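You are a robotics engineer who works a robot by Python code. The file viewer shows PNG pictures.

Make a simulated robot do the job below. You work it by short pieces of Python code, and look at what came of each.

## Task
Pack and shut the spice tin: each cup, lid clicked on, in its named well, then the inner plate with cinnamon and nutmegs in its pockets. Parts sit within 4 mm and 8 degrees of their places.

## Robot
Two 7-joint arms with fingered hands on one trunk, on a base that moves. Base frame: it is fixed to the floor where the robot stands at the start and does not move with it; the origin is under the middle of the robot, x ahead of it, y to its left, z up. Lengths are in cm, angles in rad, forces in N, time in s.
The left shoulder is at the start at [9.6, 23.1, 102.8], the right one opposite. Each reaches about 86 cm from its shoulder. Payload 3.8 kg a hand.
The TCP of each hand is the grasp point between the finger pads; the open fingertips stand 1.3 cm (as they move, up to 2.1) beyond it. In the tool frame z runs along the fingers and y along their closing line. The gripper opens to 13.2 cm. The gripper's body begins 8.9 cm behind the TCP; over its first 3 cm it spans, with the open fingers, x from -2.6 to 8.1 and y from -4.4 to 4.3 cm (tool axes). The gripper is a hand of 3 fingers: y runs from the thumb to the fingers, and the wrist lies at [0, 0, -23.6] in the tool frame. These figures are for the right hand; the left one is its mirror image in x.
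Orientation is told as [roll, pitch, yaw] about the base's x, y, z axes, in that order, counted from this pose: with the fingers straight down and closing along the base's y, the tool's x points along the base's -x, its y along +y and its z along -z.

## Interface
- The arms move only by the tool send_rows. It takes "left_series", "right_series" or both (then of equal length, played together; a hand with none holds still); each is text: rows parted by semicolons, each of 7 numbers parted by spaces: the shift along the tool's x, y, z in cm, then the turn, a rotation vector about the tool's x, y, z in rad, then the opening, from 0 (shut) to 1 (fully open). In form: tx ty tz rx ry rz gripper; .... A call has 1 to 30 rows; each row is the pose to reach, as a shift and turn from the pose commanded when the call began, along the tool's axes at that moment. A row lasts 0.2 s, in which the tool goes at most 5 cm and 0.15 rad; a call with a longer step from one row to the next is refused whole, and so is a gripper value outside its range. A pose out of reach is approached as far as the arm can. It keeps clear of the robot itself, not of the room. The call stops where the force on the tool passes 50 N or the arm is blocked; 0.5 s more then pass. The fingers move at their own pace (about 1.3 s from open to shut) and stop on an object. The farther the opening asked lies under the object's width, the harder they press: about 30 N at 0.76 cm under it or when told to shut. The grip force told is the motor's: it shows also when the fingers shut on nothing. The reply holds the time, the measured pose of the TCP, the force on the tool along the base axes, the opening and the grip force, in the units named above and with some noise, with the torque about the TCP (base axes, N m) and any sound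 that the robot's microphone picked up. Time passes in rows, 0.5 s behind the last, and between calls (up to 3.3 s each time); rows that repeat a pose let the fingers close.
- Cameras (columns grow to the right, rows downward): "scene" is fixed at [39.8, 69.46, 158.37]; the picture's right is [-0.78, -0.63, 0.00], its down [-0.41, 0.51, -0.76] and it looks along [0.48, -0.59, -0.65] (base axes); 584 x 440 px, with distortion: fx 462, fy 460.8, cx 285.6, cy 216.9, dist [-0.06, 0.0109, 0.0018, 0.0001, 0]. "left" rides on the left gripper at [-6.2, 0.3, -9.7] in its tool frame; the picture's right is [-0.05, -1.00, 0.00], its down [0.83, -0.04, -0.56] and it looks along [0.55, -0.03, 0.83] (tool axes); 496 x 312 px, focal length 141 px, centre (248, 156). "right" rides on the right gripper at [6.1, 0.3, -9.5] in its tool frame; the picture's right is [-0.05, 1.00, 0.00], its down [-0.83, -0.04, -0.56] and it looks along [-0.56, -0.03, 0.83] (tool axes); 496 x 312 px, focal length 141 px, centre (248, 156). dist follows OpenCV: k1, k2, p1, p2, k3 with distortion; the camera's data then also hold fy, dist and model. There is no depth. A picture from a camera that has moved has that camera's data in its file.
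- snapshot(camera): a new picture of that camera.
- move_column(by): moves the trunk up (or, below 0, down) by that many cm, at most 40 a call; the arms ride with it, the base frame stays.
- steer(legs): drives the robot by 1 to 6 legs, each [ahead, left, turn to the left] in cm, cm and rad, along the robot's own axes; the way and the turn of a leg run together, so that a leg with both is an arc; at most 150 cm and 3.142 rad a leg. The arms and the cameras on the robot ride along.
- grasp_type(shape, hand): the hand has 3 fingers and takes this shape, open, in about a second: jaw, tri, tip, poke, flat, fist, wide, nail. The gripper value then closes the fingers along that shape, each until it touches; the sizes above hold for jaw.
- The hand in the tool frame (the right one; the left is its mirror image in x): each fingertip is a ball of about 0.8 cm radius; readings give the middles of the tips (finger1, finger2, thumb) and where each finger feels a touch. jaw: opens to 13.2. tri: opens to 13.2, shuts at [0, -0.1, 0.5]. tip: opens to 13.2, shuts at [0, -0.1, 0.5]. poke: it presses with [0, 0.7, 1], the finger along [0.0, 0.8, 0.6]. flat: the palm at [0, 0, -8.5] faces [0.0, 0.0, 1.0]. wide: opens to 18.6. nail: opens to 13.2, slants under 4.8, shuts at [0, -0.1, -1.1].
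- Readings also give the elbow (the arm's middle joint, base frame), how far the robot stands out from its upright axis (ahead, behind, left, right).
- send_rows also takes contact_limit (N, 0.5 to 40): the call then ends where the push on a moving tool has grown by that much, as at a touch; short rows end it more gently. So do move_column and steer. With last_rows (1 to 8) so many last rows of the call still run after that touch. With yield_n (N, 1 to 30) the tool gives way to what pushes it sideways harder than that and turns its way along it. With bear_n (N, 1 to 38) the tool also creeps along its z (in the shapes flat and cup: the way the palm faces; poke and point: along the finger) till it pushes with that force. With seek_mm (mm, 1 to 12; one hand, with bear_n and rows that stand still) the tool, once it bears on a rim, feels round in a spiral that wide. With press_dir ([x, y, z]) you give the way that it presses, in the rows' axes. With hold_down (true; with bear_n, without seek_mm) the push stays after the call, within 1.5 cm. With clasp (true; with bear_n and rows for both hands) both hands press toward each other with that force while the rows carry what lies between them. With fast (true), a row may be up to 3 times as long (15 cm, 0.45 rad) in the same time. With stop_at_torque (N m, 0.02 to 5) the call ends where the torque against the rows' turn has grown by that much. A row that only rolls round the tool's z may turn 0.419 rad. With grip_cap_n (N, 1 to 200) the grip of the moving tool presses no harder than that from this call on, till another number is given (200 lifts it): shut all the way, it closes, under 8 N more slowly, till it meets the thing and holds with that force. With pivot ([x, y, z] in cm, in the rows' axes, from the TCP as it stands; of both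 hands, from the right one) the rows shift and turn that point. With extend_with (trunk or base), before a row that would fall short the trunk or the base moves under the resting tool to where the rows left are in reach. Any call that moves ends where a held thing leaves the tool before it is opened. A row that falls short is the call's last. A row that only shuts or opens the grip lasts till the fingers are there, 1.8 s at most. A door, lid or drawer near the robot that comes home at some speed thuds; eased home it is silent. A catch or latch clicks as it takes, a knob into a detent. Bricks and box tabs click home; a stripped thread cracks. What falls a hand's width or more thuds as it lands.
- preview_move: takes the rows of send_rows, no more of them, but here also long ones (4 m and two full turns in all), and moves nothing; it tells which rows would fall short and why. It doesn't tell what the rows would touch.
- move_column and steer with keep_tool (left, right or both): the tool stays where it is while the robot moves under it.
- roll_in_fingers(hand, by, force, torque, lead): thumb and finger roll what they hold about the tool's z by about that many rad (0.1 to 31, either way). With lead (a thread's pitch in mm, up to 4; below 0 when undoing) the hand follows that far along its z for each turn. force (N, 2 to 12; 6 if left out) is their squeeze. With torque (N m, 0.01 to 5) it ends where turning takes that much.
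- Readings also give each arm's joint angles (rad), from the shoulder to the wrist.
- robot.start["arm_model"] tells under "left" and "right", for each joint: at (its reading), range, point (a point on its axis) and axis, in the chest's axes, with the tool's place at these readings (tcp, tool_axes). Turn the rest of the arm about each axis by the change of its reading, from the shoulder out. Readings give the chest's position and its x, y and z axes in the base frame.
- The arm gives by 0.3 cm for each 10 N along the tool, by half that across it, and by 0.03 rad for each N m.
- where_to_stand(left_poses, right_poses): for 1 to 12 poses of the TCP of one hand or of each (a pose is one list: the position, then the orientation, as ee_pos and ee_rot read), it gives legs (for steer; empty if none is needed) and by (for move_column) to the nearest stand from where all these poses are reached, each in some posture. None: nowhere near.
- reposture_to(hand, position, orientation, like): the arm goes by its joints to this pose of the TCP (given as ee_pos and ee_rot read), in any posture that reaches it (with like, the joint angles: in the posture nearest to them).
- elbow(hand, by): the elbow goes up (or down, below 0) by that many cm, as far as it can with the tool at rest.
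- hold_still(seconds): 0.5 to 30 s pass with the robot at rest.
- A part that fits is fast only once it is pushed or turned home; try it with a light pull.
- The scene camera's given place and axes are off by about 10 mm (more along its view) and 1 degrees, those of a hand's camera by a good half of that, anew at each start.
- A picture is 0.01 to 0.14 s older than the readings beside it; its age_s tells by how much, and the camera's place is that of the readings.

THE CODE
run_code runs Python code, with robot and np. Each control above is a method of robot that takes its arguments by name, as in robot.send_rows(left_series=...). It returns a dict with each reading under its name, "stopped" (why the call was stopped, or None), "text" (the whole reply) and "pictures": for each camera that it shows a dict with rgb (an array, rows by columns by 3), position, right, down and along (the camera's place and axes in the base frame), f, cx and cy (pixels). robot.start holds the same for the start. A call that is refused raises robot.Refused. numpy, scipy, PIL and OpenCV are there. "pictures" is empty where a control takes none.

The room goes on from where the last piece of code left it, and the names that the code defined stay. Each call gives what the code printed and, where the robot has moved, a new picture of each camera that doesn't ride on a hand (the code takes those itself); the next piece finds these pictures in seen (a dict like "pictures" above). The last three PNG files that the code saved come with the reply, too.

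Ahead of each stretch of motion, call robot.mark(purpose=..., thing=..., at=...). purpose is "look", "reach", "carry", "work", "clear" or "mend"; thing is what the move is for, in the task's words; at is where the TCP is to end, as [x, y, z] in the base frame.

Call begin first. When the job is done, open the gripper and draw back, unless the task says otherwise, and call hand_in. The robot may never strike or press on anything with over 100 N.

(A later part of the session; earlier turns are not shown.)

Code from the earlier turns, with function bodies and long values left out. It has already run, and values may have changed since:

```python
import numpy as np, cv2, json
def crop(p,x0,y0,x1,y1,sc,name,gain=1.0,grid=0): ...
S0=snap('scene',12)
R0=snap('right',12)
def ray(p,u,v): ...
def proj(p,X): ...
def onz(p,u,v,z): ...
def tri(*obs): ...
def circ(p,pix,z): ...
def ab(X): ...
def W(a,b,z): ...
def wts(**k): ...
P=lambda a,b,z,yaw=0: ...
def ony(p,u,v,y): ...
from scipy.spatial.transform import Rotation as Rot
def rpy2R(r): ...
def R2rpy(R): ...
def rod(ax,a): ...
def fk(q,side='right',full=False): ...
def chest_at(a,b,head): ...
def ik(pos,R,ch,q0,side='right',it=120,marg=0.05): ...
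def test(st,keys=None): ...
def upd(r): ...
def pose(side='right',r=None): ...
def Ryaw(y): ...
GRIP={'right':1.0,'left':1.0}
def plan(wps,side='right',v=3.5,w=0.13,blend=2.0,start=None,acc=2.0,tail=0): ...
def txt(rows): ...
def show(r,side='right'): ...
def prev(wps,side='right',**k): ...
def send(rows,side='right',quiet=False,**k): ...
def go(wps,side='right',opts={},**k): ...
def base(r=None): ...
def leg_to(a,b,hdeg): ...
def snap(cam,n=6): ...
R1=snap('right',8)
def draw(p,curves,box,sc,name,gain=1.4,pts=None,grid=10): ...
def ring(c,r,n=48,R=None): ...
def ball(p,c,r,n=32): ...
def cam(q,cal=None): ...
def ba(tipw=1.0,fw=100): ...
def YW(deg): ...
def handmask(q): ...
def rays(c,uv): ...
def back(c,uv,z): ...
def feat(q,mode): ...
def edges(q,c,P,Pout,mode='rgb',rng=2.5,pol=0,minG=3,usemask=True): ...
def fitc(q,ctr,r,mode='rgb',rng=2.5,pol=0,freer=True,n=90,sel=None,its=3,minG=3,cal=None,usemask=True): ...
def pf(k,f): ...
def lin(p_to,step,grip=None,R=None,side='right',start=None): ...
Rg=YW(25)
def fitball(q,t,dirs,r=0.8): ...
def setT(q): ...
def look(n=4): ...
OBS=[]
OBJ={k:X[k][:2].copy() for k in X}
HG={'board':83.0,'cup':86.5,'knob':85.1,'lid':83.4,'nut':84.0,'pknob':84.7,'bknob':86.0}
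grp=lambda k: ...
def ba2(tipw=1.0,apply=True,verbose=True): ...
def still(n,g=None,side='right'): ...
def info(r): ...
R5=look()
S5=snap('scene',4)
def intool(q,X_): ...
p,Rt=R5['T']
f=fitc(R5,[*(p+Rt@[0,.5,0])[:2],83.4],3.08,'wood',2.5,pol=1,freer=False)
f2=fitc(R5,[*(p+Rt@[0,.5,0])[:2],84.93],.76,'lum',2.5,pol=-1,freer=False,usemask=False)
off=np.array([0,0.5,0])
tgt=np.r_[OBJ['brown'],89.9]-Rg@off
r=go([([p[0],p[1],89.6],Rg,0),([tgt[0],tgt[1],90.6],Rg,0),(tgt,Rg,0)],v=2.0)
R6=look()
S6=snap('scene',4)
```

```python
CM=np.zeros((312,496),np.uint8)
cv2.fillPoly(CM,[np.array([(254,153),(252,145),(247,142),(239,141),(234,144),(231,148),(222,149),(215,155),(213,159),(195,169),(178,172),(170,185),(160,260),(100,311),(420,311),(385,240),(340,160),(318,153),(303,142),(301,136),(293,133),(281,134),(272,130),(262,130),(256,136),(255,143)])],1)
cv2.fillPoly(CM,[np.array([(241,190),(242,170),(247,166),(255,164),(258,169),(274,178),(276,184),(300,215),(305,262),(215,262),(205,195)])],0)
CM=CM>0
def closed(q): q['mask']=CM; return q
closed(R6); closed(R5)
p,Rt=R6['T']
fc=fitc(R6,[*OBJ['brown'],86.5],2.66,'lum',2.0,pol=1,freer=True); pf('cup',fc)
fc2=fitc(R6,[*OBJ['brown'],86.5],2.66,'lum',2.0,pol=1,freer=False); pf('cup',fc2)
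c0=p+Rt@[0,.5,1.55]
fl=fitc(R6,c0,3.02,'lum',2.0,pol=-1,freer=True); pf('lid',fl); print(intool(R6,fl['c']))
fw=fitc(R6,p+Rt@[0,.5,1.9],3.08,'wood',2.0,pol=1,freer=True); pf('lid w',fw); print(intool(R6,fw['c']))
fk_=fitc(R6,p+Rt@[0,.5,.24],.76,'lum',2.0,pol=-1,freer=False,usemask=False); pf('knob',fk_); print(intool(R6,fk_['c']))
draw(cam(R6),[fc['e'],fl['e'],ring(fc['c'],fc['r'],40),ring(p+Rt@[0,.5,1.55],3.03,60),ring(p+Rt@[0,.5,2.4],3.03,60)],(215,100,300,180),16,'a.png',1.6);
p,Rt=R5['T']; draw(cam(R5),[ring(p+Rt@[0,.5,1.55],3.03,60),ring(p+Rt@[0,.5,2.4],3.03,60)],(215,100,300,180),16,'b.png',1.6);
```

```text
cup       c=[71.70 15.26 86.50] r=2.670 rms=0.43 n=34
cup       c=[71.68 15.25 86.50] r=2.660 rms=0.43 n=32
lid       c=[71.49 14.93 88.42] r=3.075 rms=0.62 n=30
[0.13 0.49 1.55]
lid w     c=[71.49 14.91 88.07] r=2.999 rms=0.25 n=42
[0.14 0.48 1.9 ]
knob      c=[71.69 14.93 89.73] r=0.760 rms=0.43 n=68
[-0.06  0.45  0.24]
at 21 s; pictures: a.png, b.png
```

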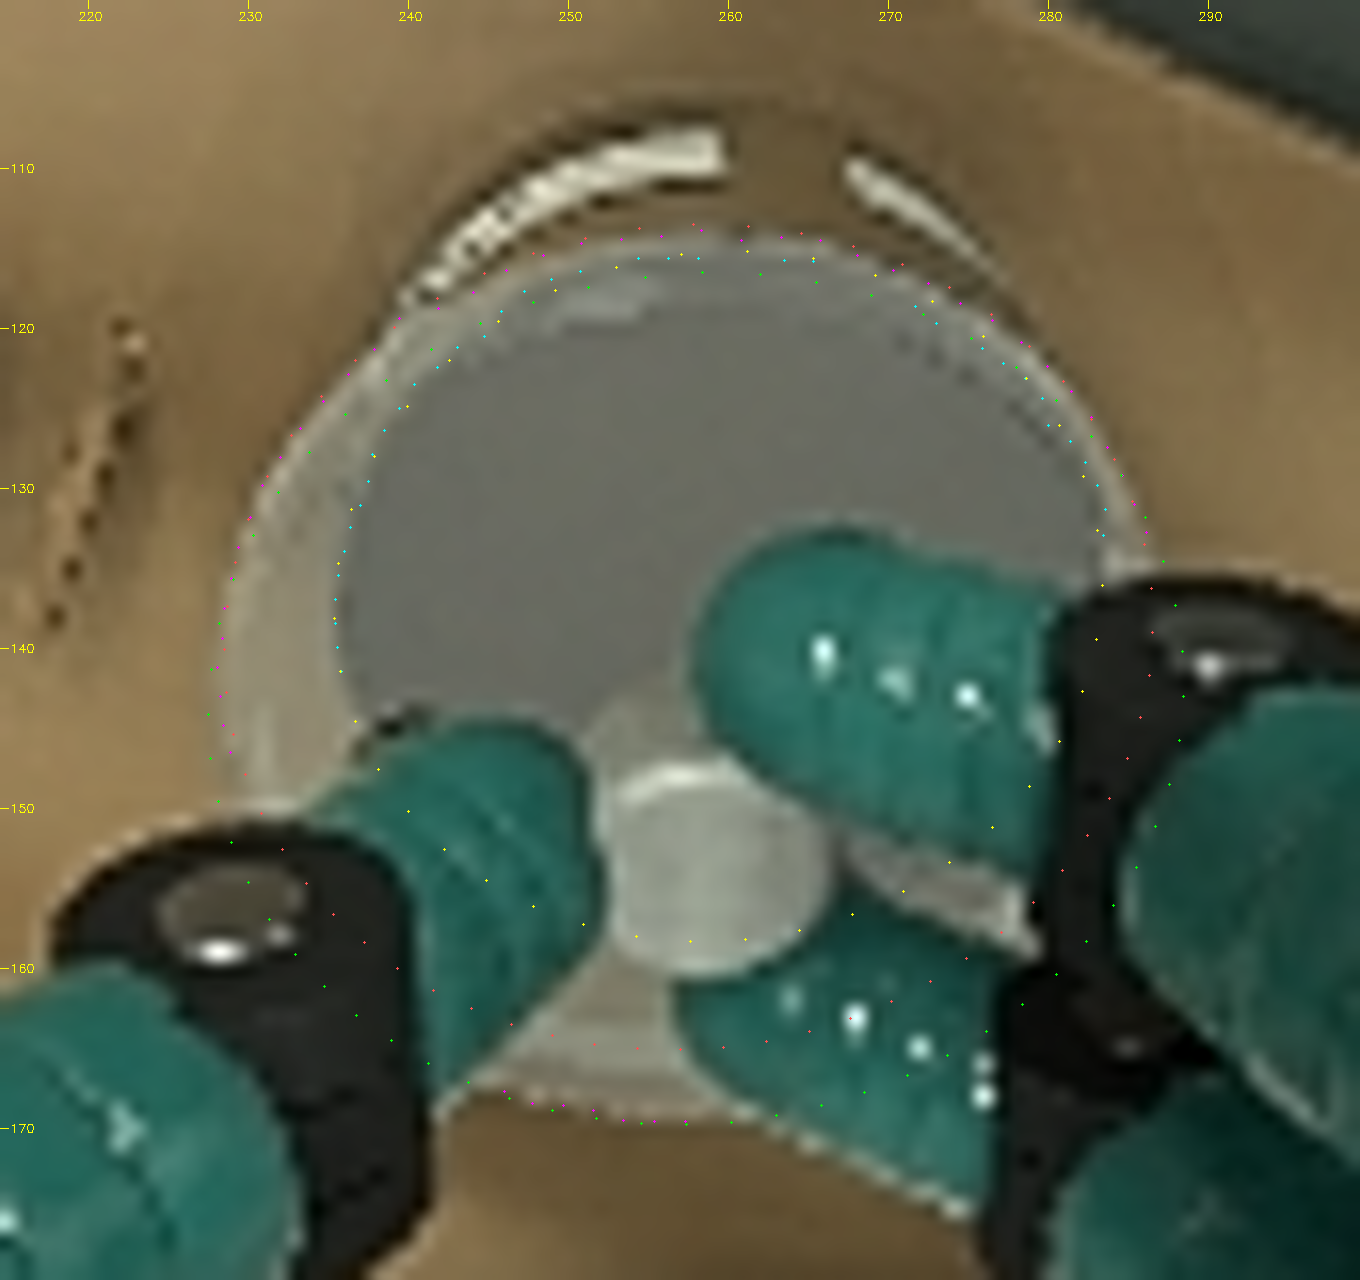

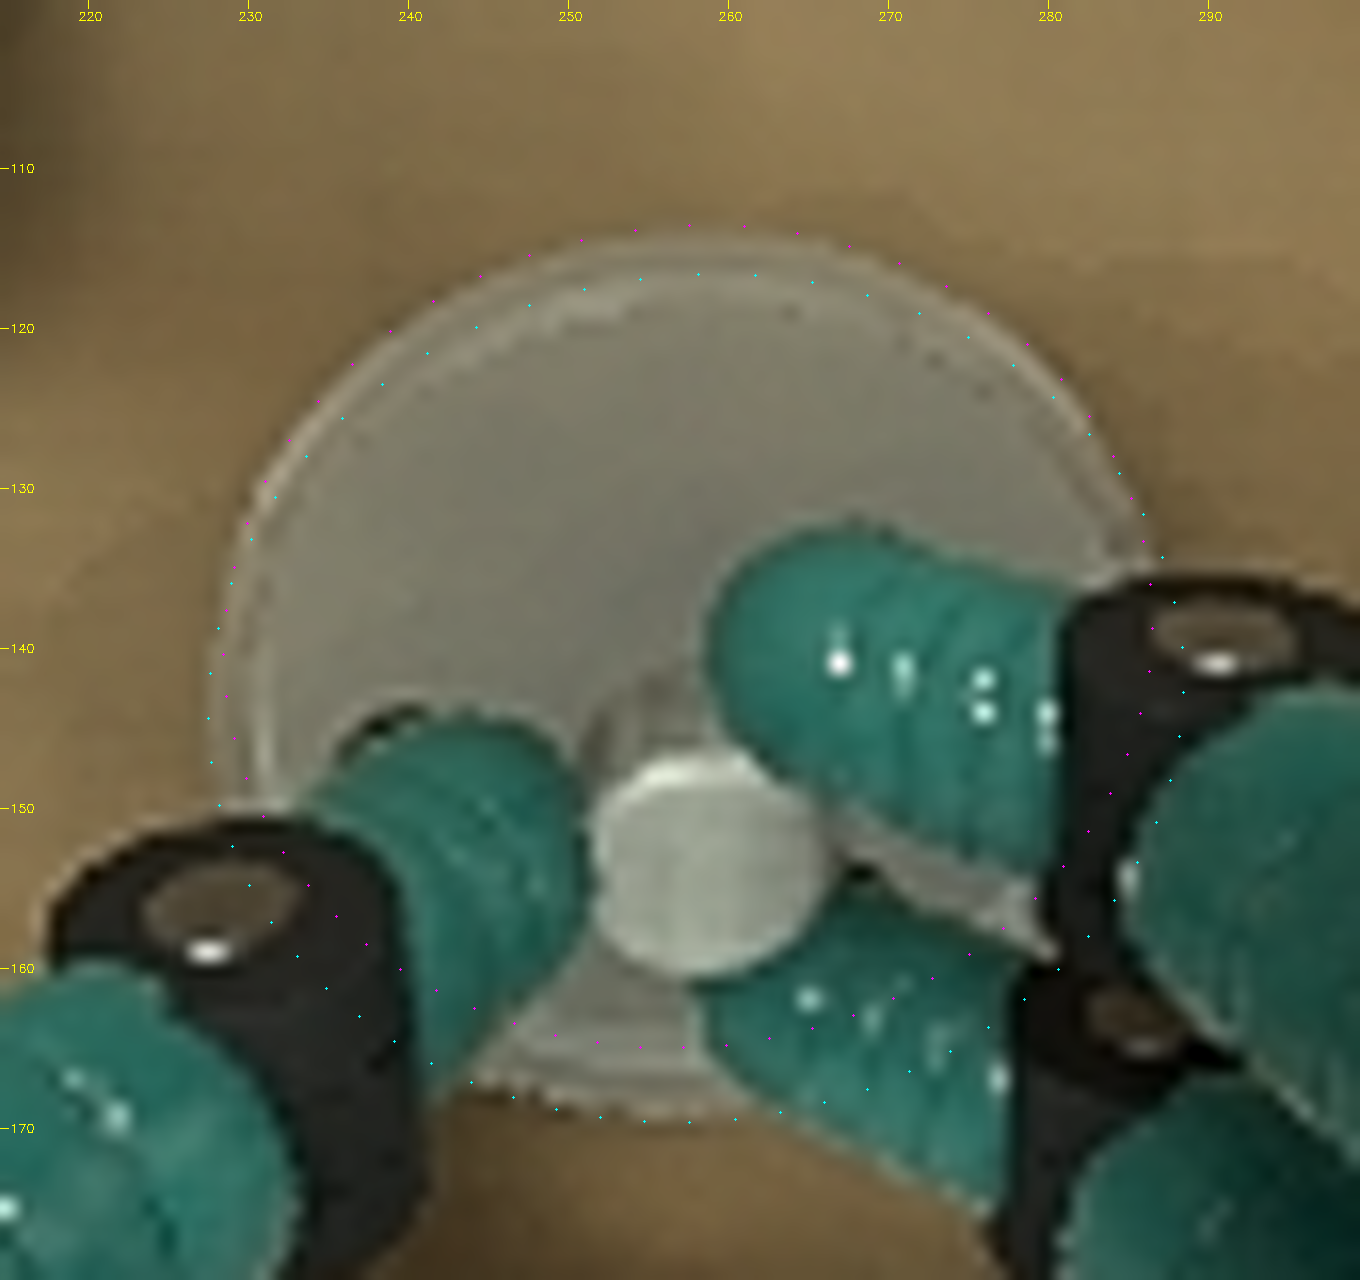

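```python
CMD={'p':R6['T'][0].copy(),'R':rpy2R([-0.002,0.004,0.233])}
def send(rows,side='right',quiet=False,free=True,**k):
    rows=np.atleast_2d(rows); p0,R0_=CMD['p'],CMD['R']
    r=upd(robot.send_rows(**{side+'_series':txt(rows)},**k)); GRIP[side]=float(rows[-1,6])
    if side=='right':
        pm,Rm=pose(); pe=p0+R0_@rows[-1,:3]; Re=R0_@Rot.from_rotvec(rows[-1,3:6]).as_matrix()
        if r['stopped']:
            Pl=p0+np.vstack([np.zeros(3),rows[:,:3]])@R0_.T; t=np.linspace(0,len(rows),400)
            Pi=np.stack([np.interp(t,np.arange(len(Pl)),Pl[:,j]) for j in range(3)],1); j=np.linalg.norm(Pi-pm,axis=1).argmin(); pe=Pi[j]
            rv=np.vstack([np.zeros(3),rows[:,3:6]]); Re=R0_@Rot.from_rotvec([np.interp(t[j],np.arange(len(rv)),rv[:,i]) for i in range(3)]).as_matrix()
            if np.linalg.norm(pe-pm)>1: pe=pm; Re=Rm
        elif 'bear_n' in k:
            F=r.get('right_mean force',r['right_ft_force'])[2]; pe[2]=pm[2]-0.03*F*KZ
            if 'seek_mm' in k or 'yield_n' in k: pe[:2]=pm[:2]
        elif free and np.linalg.norm(r['right_ft_force'])<3.5:
            L=np.linalg.norm(rows[:,:3],axis=1).max(); a=0.6 if L>8 else 0.35 if L>1 else 0
            pe=pe+a*(pm-pe); Re=Re@Rot.from_rotvec((0.2 if L>8 else 0)*Rot.from_matrix(Re.T@Rm).as_rotvec()).as_matrix()
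        CMD['p'],CMD['R']=pe,Re
    if not quiet: show(r,side)
    return r
KZ=1.0
_show=show
def show(r,side='right'):
    p=np.array(r[side+'_ee_pos']); rot=np.array(r[side+'_ee_rot'])
    print('t=%.1f pos'%(r['time']),p,'cmd',CMD['p'],'rot',np.round(rot,3).tolist(),'F',r.get(side+'_mean force',r[side+'_ft_force']),'gap',r[side+'_finger_gap'],'gf',r[side+'_grip_force'])
    known=('time','left','right_','right joints','trunk travel','robot x','stands out','chest ')
    for l in r['text'].split('\n'):
        if not l.startswith(known) and l.strip(): print('   |',l[:260])
cmd=lambda:(CMD['p'].copy(),CMD['R'].copy())
def go(wps,side='right',opts={},**k):
    rows=plan(wps,side,start=cmd(),**k); assert len(rows)<=30,len(rows)
    return send(rows,side,**opts)
def prev(wps,side='right',**k):
    rows=plan(wps,side,start=cmd(),**k); r=robot.preview_move(**{side+'_series':txt(rows[:30])}); print(len(rows),'rows:',r['text'].split('\n')[0]); return r
def seq(pts,grip=None):
    """pts: list of (pos,R or None,step)"""
    p0,R0_=cmd(); out=[]; p=p0; rv=np.zeros(3); g=GRIP['right'] if grip is None else grip
    for q,R,step in pts:
        q=np.array(q,float); rv1=rv if R is None else Rot.from_matrix(R0_.T@R).as_rotvec()
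        n=max(1,int(np.ceil(np.linalg.norm(q-p)/step-1e-6)))
        for k in range(1,n+1): out.append(np.r_[R0_.T@(p+(q-p)*k/n-p0),rv+(rv1-rv)*k/n,g])
        p=q; rv=rv1
    return np.array(out)
p,Rt=R6['T']; lidw=p+Rt@[0,.49,2.0]; d=np.array([71.66,15.27])-lidw[:2]; print(p,d)
q=CMD['p']+np.r_[d,0]
robot.mark(purpose='work',thing='press the lid onto the brown cup',at=[q[0],q[1],88.2])
r=send(seq([([q[0],q[1],89.4],Rg,0.25),([q[0],q[1],87.9],None,0.1)]),contact_limit=3); info(r)
R7=closed(look()); S7=snap('scene',4)
crop(R7,200,85,320,185,12,'a.png',1.6,10);crop(S7,290,240,380,320,12,'c.png',1.4,10);
```

```text
[71.74 14.48 89.97] [0.04 0.31]
t=23.6 pos [71.91 15.05 88.74] cmd [71.78 14.8  88.74] rot [-0.002, -0.003, 0.227] F [-0.4, -0.1, 0.1] gap 0.61 gf 17.6
   | stopped in row 12 (right hand): the force on the tool changed by as much as was asked; the commanded pose now lies on the row's line, as far along as the tool got
{'wrist_torque': [0.0, -0.01, 0.0], 'fingertips': [[1.16, 1.13, 0.49], [-1.27, 1.1, 0.56], [-0.04, -0.88, 0.32]], 'touch': [[0.71, 0.93, 0.47], [-0.61, 0.92, 0.52], [0.12, -0.34, 0.51]]}
at 24 s; pictures: scene, a.png, c.png
```

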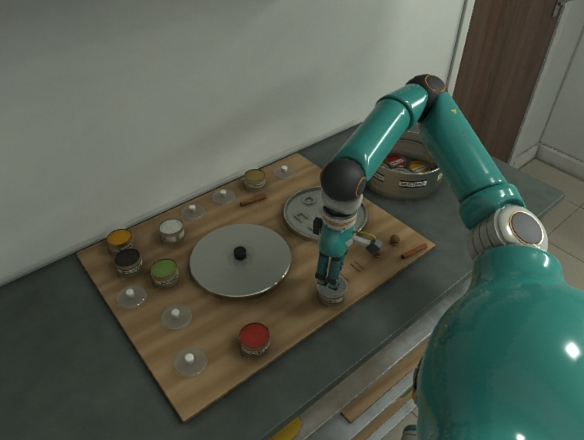

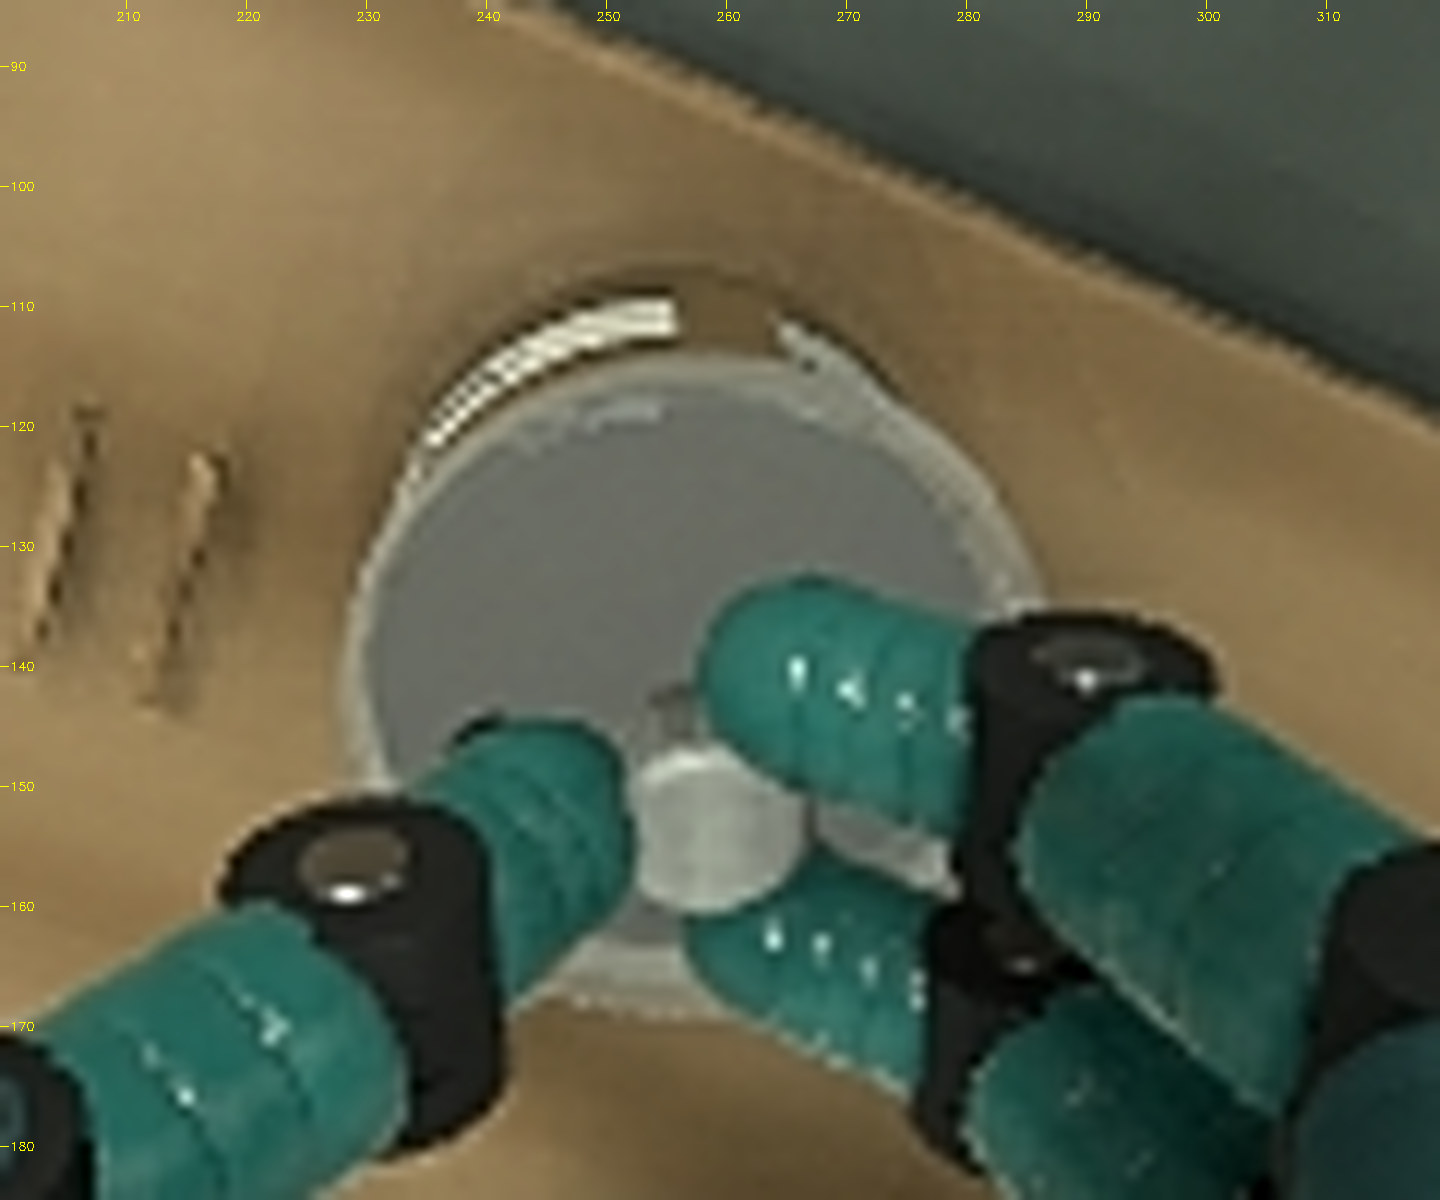

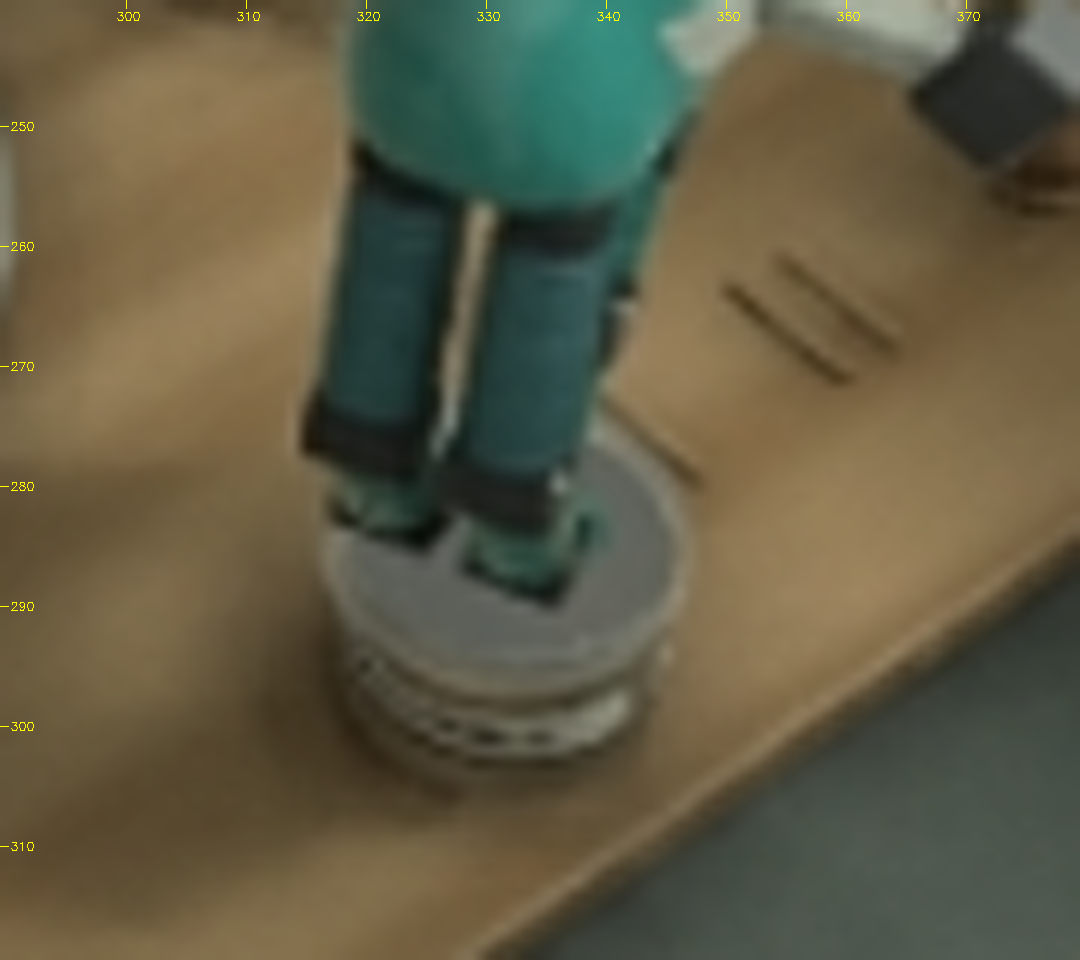

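```python
def lidcup(q,k,zc=86.5,pol=1,name='a.png',ctr=None,r=2.66,mode='lum'):
    p,Rt=q['T']; c0=np.r_[OBJ[k],zc] if ctr is None else ctr
    fc=fitc(q,c0,r,mode,2.5,pol=pol,freer=True,n=160); pf('cup',fc)
    fw=fitc(q,p+Rt@[0,.5,1.75],3.03,'wood',2.0,pol=1,freer=True,n=160); fl=fitc(q,p+Rt@[0,.5,1.75],3.03,'lum',2.0,pol=-1,freer=True,n=160)
    fk_=fitc(q,p+Rt@[0,.5,.24],.76,'lum',2.0,pol=-1,freer=False,usemask=False)
    print('in tool: cup',intool(q,fc['c']),'lid',*[('%s r=%.2f n=%d'%(intool(q,f['c']),f['r'],f['n'])) for f in (fw,fl) if f],'knob',intool(q,fk_['c']))
    draw(cam(q),[fc['e'],ring(fc['c'],fc['r'],40)]+[f['e'] for f in (fw,fl) if f],(215,100,300,180),14,name,1.6)
    return fc
fc=lidcup(R7,'brown',ctr=np.array([71.8,15.35,86.5])); print(R7['T'][0])
print(intool(R5,fitc(R5,R5['T'][0]+R5['T'][1]@[0,.5,1.75],3.03,'wood',2.0,pol=1,n=160)['c']))
```

```text
cup       c=[71.62 15.29 86.50] r=2.674 rms=0.40 n=67
in tool: cup [0.13 0.34 2.26] lid [0.23 0.46 1.75] r=2.97 n=73 [0.24 0.46 1.75] r=2.95 n=76 knob [-0.05  0.46  0.24]
[71.82 14.99 88.76]
[0.22 0.46 1.75]
at 24 s; pictures: a.png
```

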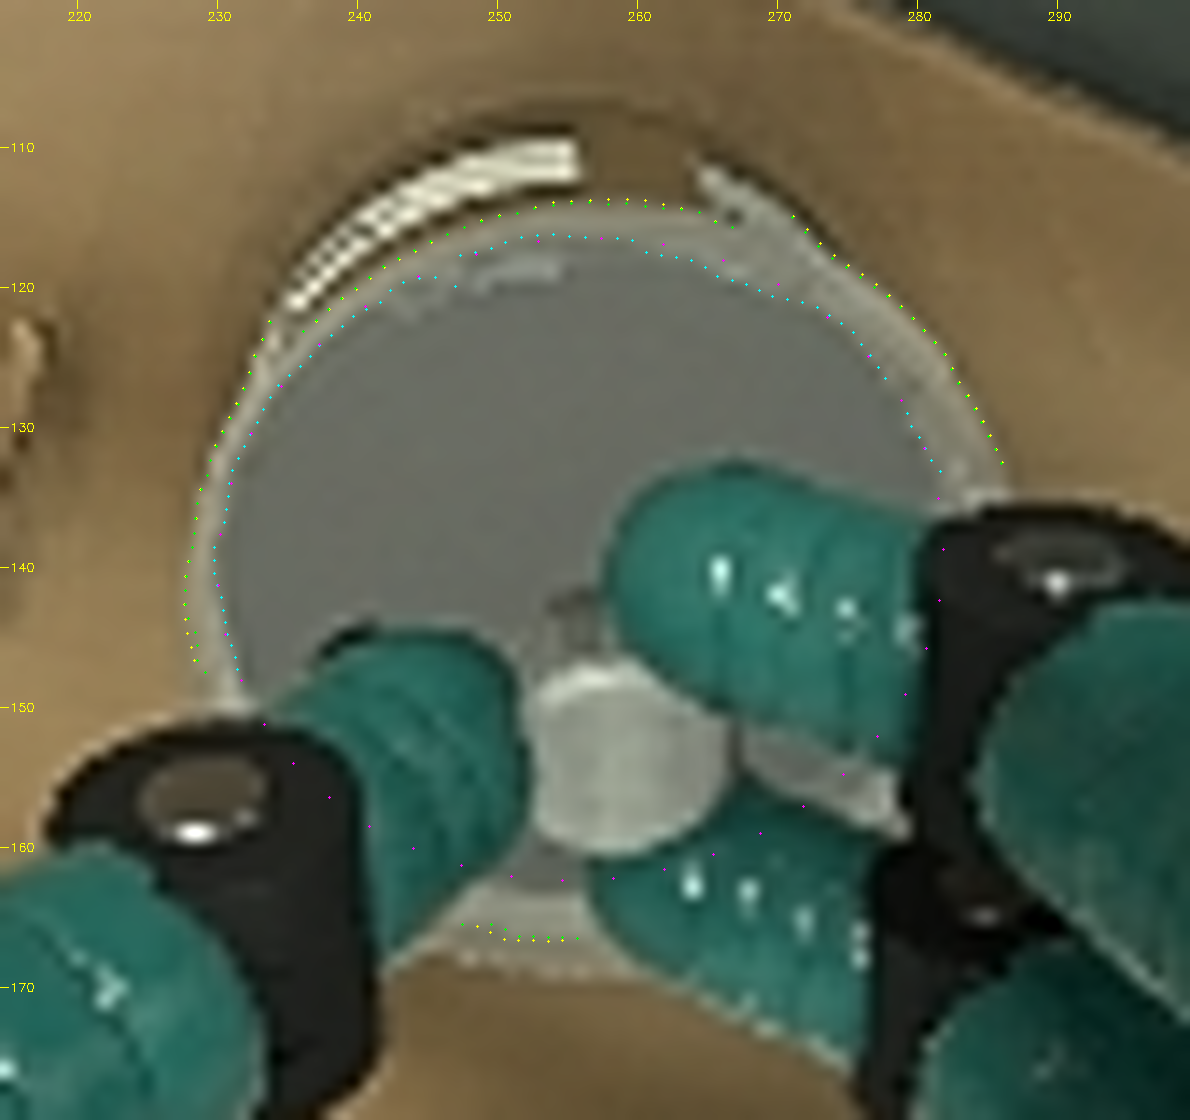

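```python
r=send([[0.13,-0.12,0,0,0,0,0]])
r=send(still(8),bear_n=14); info(r)
R8=closed(look()); S8=snap('scene',4)
fc=lidcup(R8,'brown');crop(S8,290,240,380,320,12,'c.png',1.4,10);
```

```text
t=24.0 pos [71.66 14.81 88.74] cmd [71.68 14.65 88.74] rot [0.0, -0.003, 0.227] F [0.2, 0.4, -0.4] gap 0.61 gf 18.5
t=25.8 pos [71.75 14.78 88.2 ] cmd [71.68 14.65 87.85] rot [0.0, -0.004, 0.227] F [0.16, -1.37, 11.56] gap 0.64 gf 18.0
   | heard: snap
{'mean force': [0.16, -1.37, 11.56], 'wrist_torque': [-0.06, 0.06, 0.0], 'fingertips': [[1.17, 1.22, 0.42], [-1.22, 1.12, 0.36], [-0.04, -0.88, 0.32]], 'touch': [[0.9, 0.96, 0.57], [-0.65, 0.88, 0.54], [0.17, -0.57, 0.76]]}
cup       c=[71.55 15.29 86.50] r=2.670 rms=0.35 n=69
in tool: cup [0.02 0.52 1.73] lid [0.23 0.48 1.75] r=2.96 n=58 [-0.1   0.56  1.75] r=3.11 n=46 knob [-0.07  0.46  0.24]
at 26 s; pictures: scene, a.png, c.png
```

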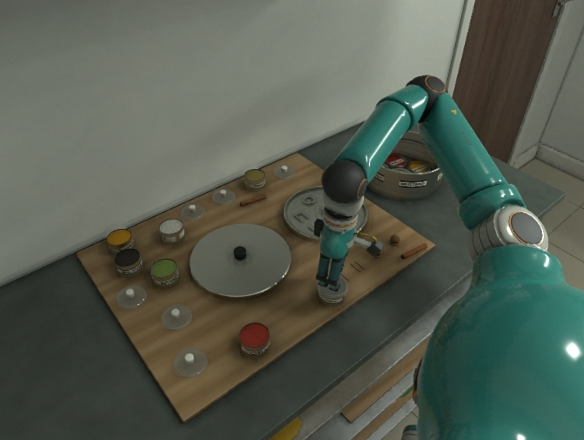

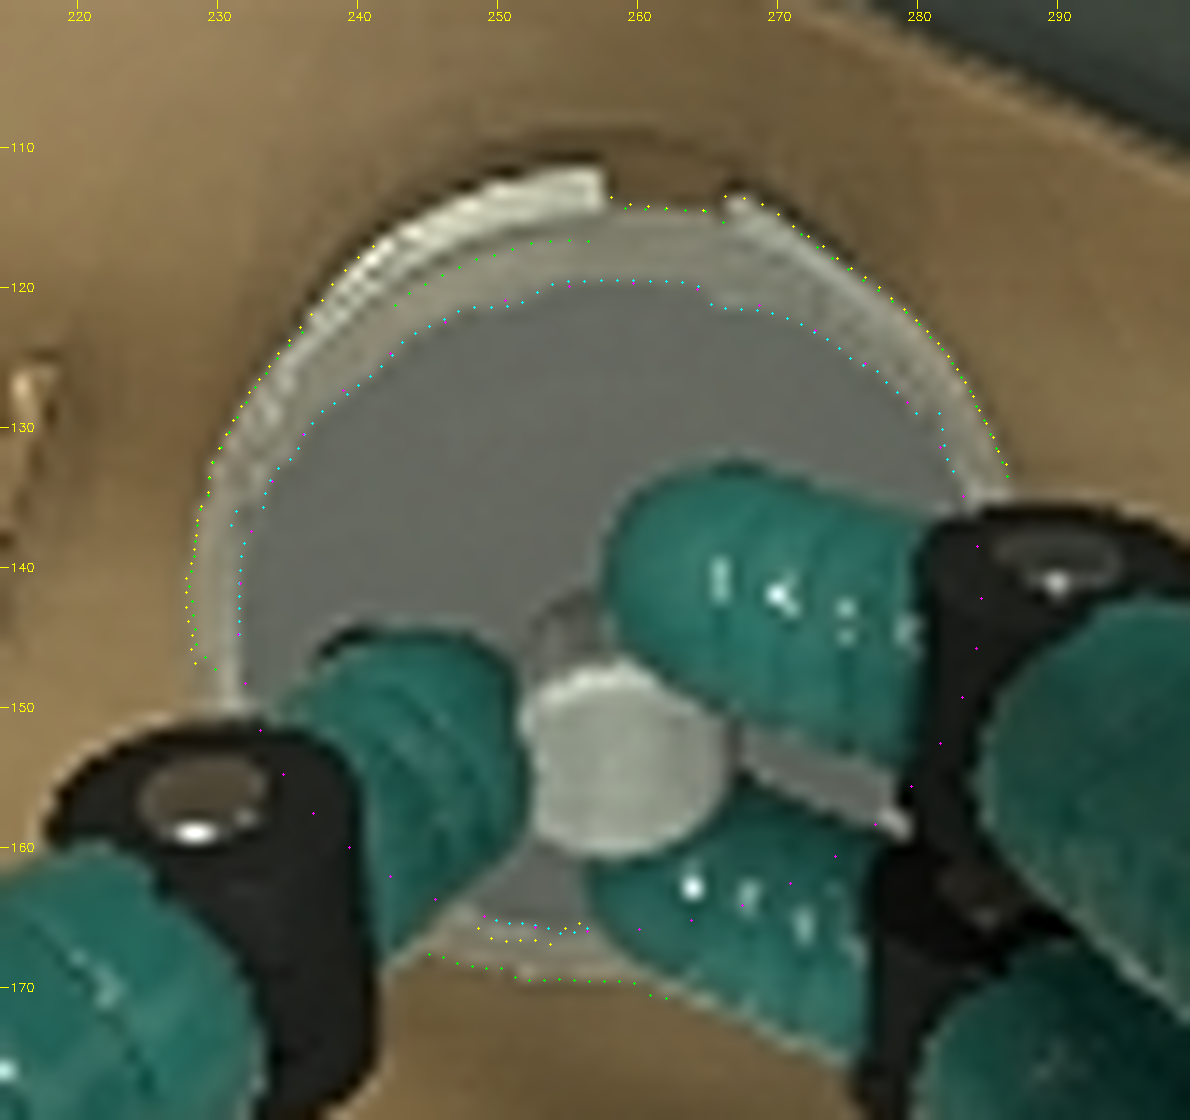

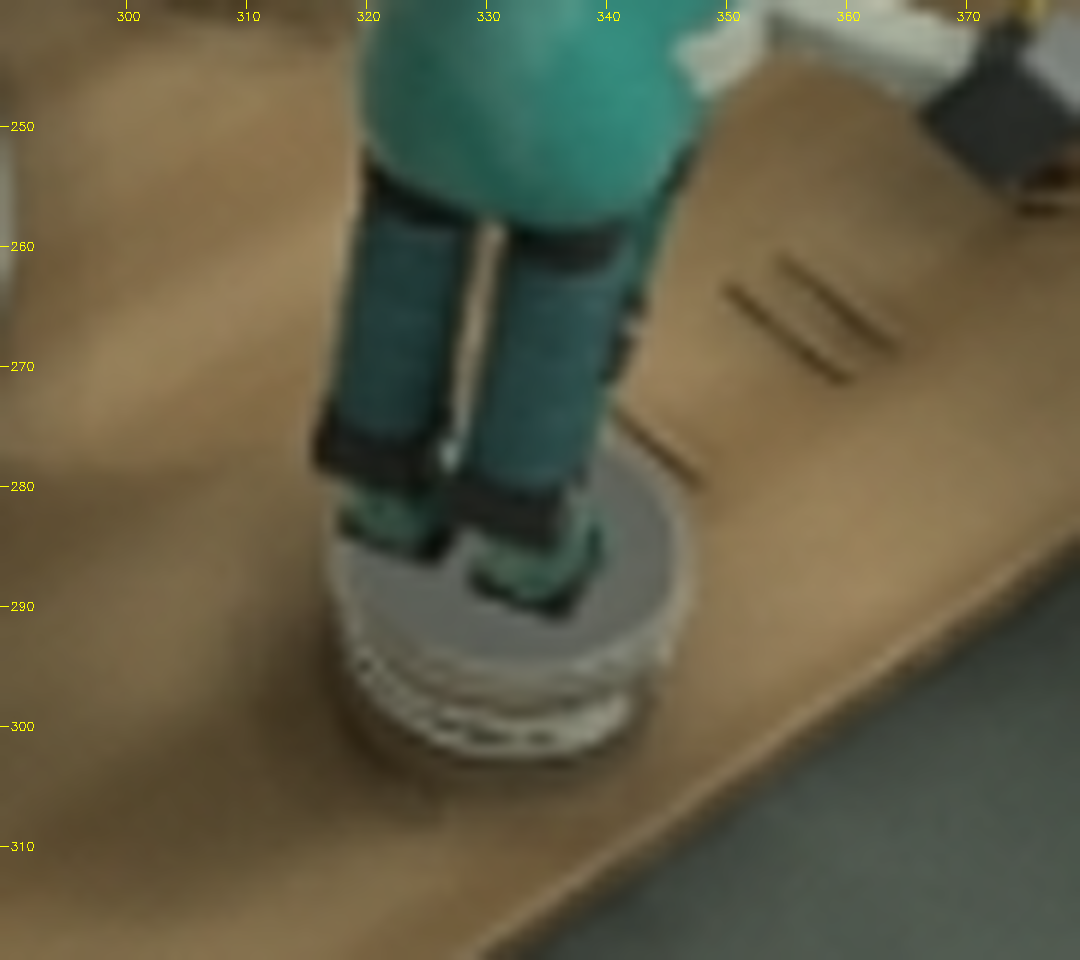

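```python
crop(R8,0,0,496,312,3,'a.png',1.4,20)
c=cam(R8); p,Rt=R8['T']
def ontool(q,uv,ax,val):
    c=cam(q); p,Rt=q['T']; o=Rt.T@(c['position']-p); d=Rt.T@rays(c,[uv])[0]; return o+d*(val-o[ax])/d[ax]
for nm,uv,x in [('f1 distal',(290,139),2.3),('f1 distal outer',(301,141),2.3),('f1 mid',(327,163),2.45),('f1 mid outer',(343,166),2.45),('th distal',(228.5,156.5),1.2),('th distal outer',(218,159),1.2),('th mid',(191,180),1.4),('th mid outer',(176,186),1.4)]:
    print(nm,ontool(R8,uv,0,x))
cS=cam(S0)
for z in [90,90.5,91,91.5,92]:
    o=[]
    for q,pix in [(S0,[(365,147),(398,130),(446,156),(416,173),(380,132.5),(433,138.5),(438,168.5),(380,165.5)]),(R1,[(89.5,112),(80,125.5),(62,128.5),(30,117),(5,100),(10,23),(40,40),(70,68),(85,93)]),(R0,[(186.5,198),(205,188),(220,191.5),(237,207),(228,219),(212,222),(197,219)])]:
        cc,rr,sd=circ(cam(q),pix,z); o.append('%s r=%.2f sd=%.2f'%(cc,rr,sd))
    print(z,*o)
crop(R1,0,15,125,135,10,'b.png',1.6,10);
```

```text
f1 distal [ 2.3   2.69 -1.5 ]
f1 distal outer [ 2.3   3.37 -1.86]
f1 mid [ 2.45  3.87 -4.66]
f1 mid outer [ 2.45  4.55 -4.96]
th distal [ 1.2  -1.91 -1.84]
th distal outer [ 1.2  -2.66 -2.12]
th mid [ 1.4  -3.84 -4.5 ]
th mid outer [ 1.4  -4.56 -4.95]
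90 [ 81.45 -33.37] r=10.73 sd=0.10 [ 81.14 -32.82] r=10.66 sd=0.16 [ 82.17 -32.37] r=10.55 sd=0.32
90.5 [ 81.15 -32.62] r=10.65 sd=0.10 [ 80.96 -32.16] r=10.51 sd=0.16 [ 81.49 -32.12] r=10.40 sd=0.31
91 [ 80.84 -31.86] r=10.57 sd=0.09 [ 80.78 -31.5 ] r=10.36 sd=0.15 [ 80.81 -31.88] r=10.25 sd=0.31
91.5 [ 80.54 -31.11] r=10.50 sd=0.09 [ 80.6  -30.85] r=10.20 sd=0.15 [ 80.13 -31.63] r=10.11 sd=0.30
92 [ 80.24 -30.35] r=10.42 sd=0.09 [ 80.42 -30.19] r=10.05 sd=0.15 [ 79.44 -31.39] r=9.96 sd=0.30
at 26 s; pictures: a.png, b.png
```

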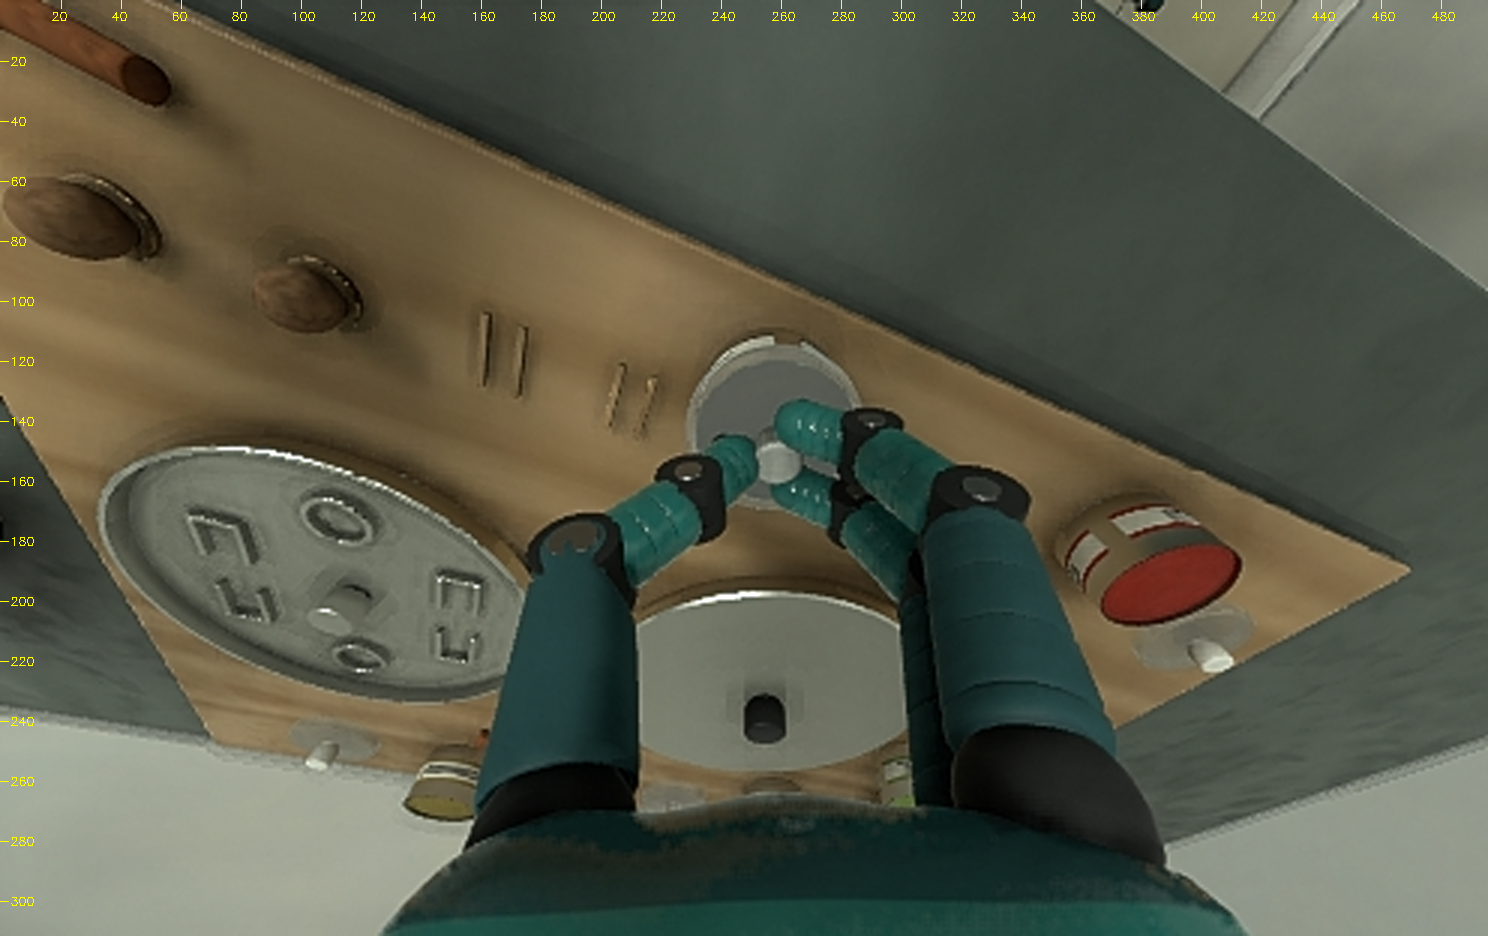

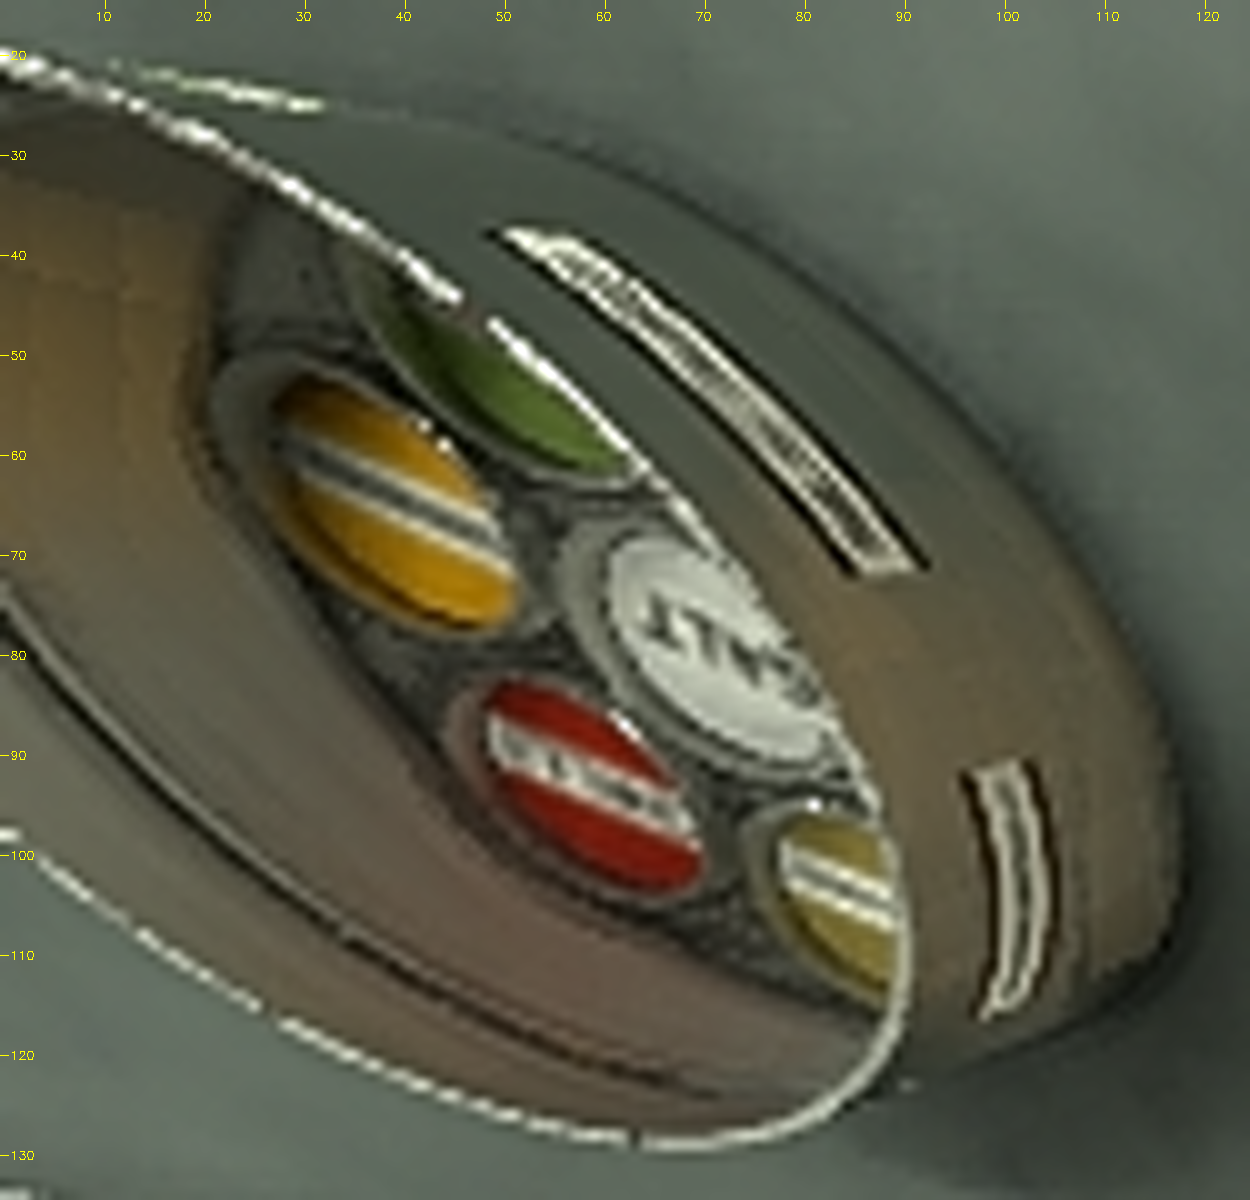

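```python
TZ=91.0
for nm,q in [('S0',S0),('R1',R1),('R0',R0)]:
    f=fitc(q,[80.8,-31.8,TZ],10.5,'ridge',2.0,n=200,usemask=q is R0); pf(nm,f)
    if f: OBS.append((q,'tin','rim',f['uv'],0.5 if q is S0 else 0.7))
OBJ['tin']=np.array([80.8,-31.8]); HG['rim']=91.
for k,ob in {'wred':[(S0,395,160.3),(R0,204.7,198.0),(R1,59.6,92.8)],'wturm':[(S0,418.3,166.8),(R1,39.5,64.5)],'wcumin':[(R0,219.5,200.3),(R1,86.5,105.5)],'wsalt':[(R1,73,78.5),(R0,214.5,189.8)]}.items():
    Xw,e=tri(*[(cam(q),u,v) for q,u,v in ob]); print(k,Xw,e,[ (back(cam(q),[(u,v)],82.5)[0,:2]) for q,u,v in ob])
def wells(c,Rw,ph,z): return {k:np.r_[c+Rw*np.array([np.cos(ph+i*np.pi/3),np.sin(ph+i*np.pi/3)]),z] for i,k in enumerate(['red','cumin','brown','mustard','green','turmeric'])}|{'salt':np.r_[c,z]}
WL=wells(np.array([80.8,-31.8]),6.6,np.radians(-44),82.5)
cur=[ring(w,2.7,40) for w in WL.values()]+[ring([80.8,-31.8,91],10.5,100)]
draw(cam(R1),cur,(0,15,125,135),10,'a.png',1.6);draw(cam(S0),cur,(355,120,455,205),12,'b.png',1.6);draw(cam(R0),cur,(180,165,245,230),16,'c.png',1.6);
```

```text
S0        c=[80.85 -31.84 91.00] r=10.558 rms=0.20 n=196
R1        c=[80.88 -31.64 91.00] r=10.483 rms=0.29 n=124
R0        c=[80.59 -32.10 91.00] r=10.461 rms=0.27 n=148
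wred [ 85.47 -37.35  82.58] [0.3, 0.06, 0.3] [array([ 85.82, -37.91]), array([ 85.52, -37.43]), array([ 85.29, -37.03])]
wturm [ 78.34 -36.84  83.92] [0.19, 0.19] [array([ 79.03, -39.15]), array([ 78.75, -38.3 ])]
wcumin [ 87.66 -31.02  82.49] [0.14, 0.14] [array([ 87.46, -30.9 ]), array([ 87.77, -31.19])]
wsalt [ 80.89 -32.14  81.96] [0.03, 0.03] [array([ 80.71, -31.53]), array([ 80.33, -31.95])]
at 26 s; pictures: a.png, b.png, c.png
```

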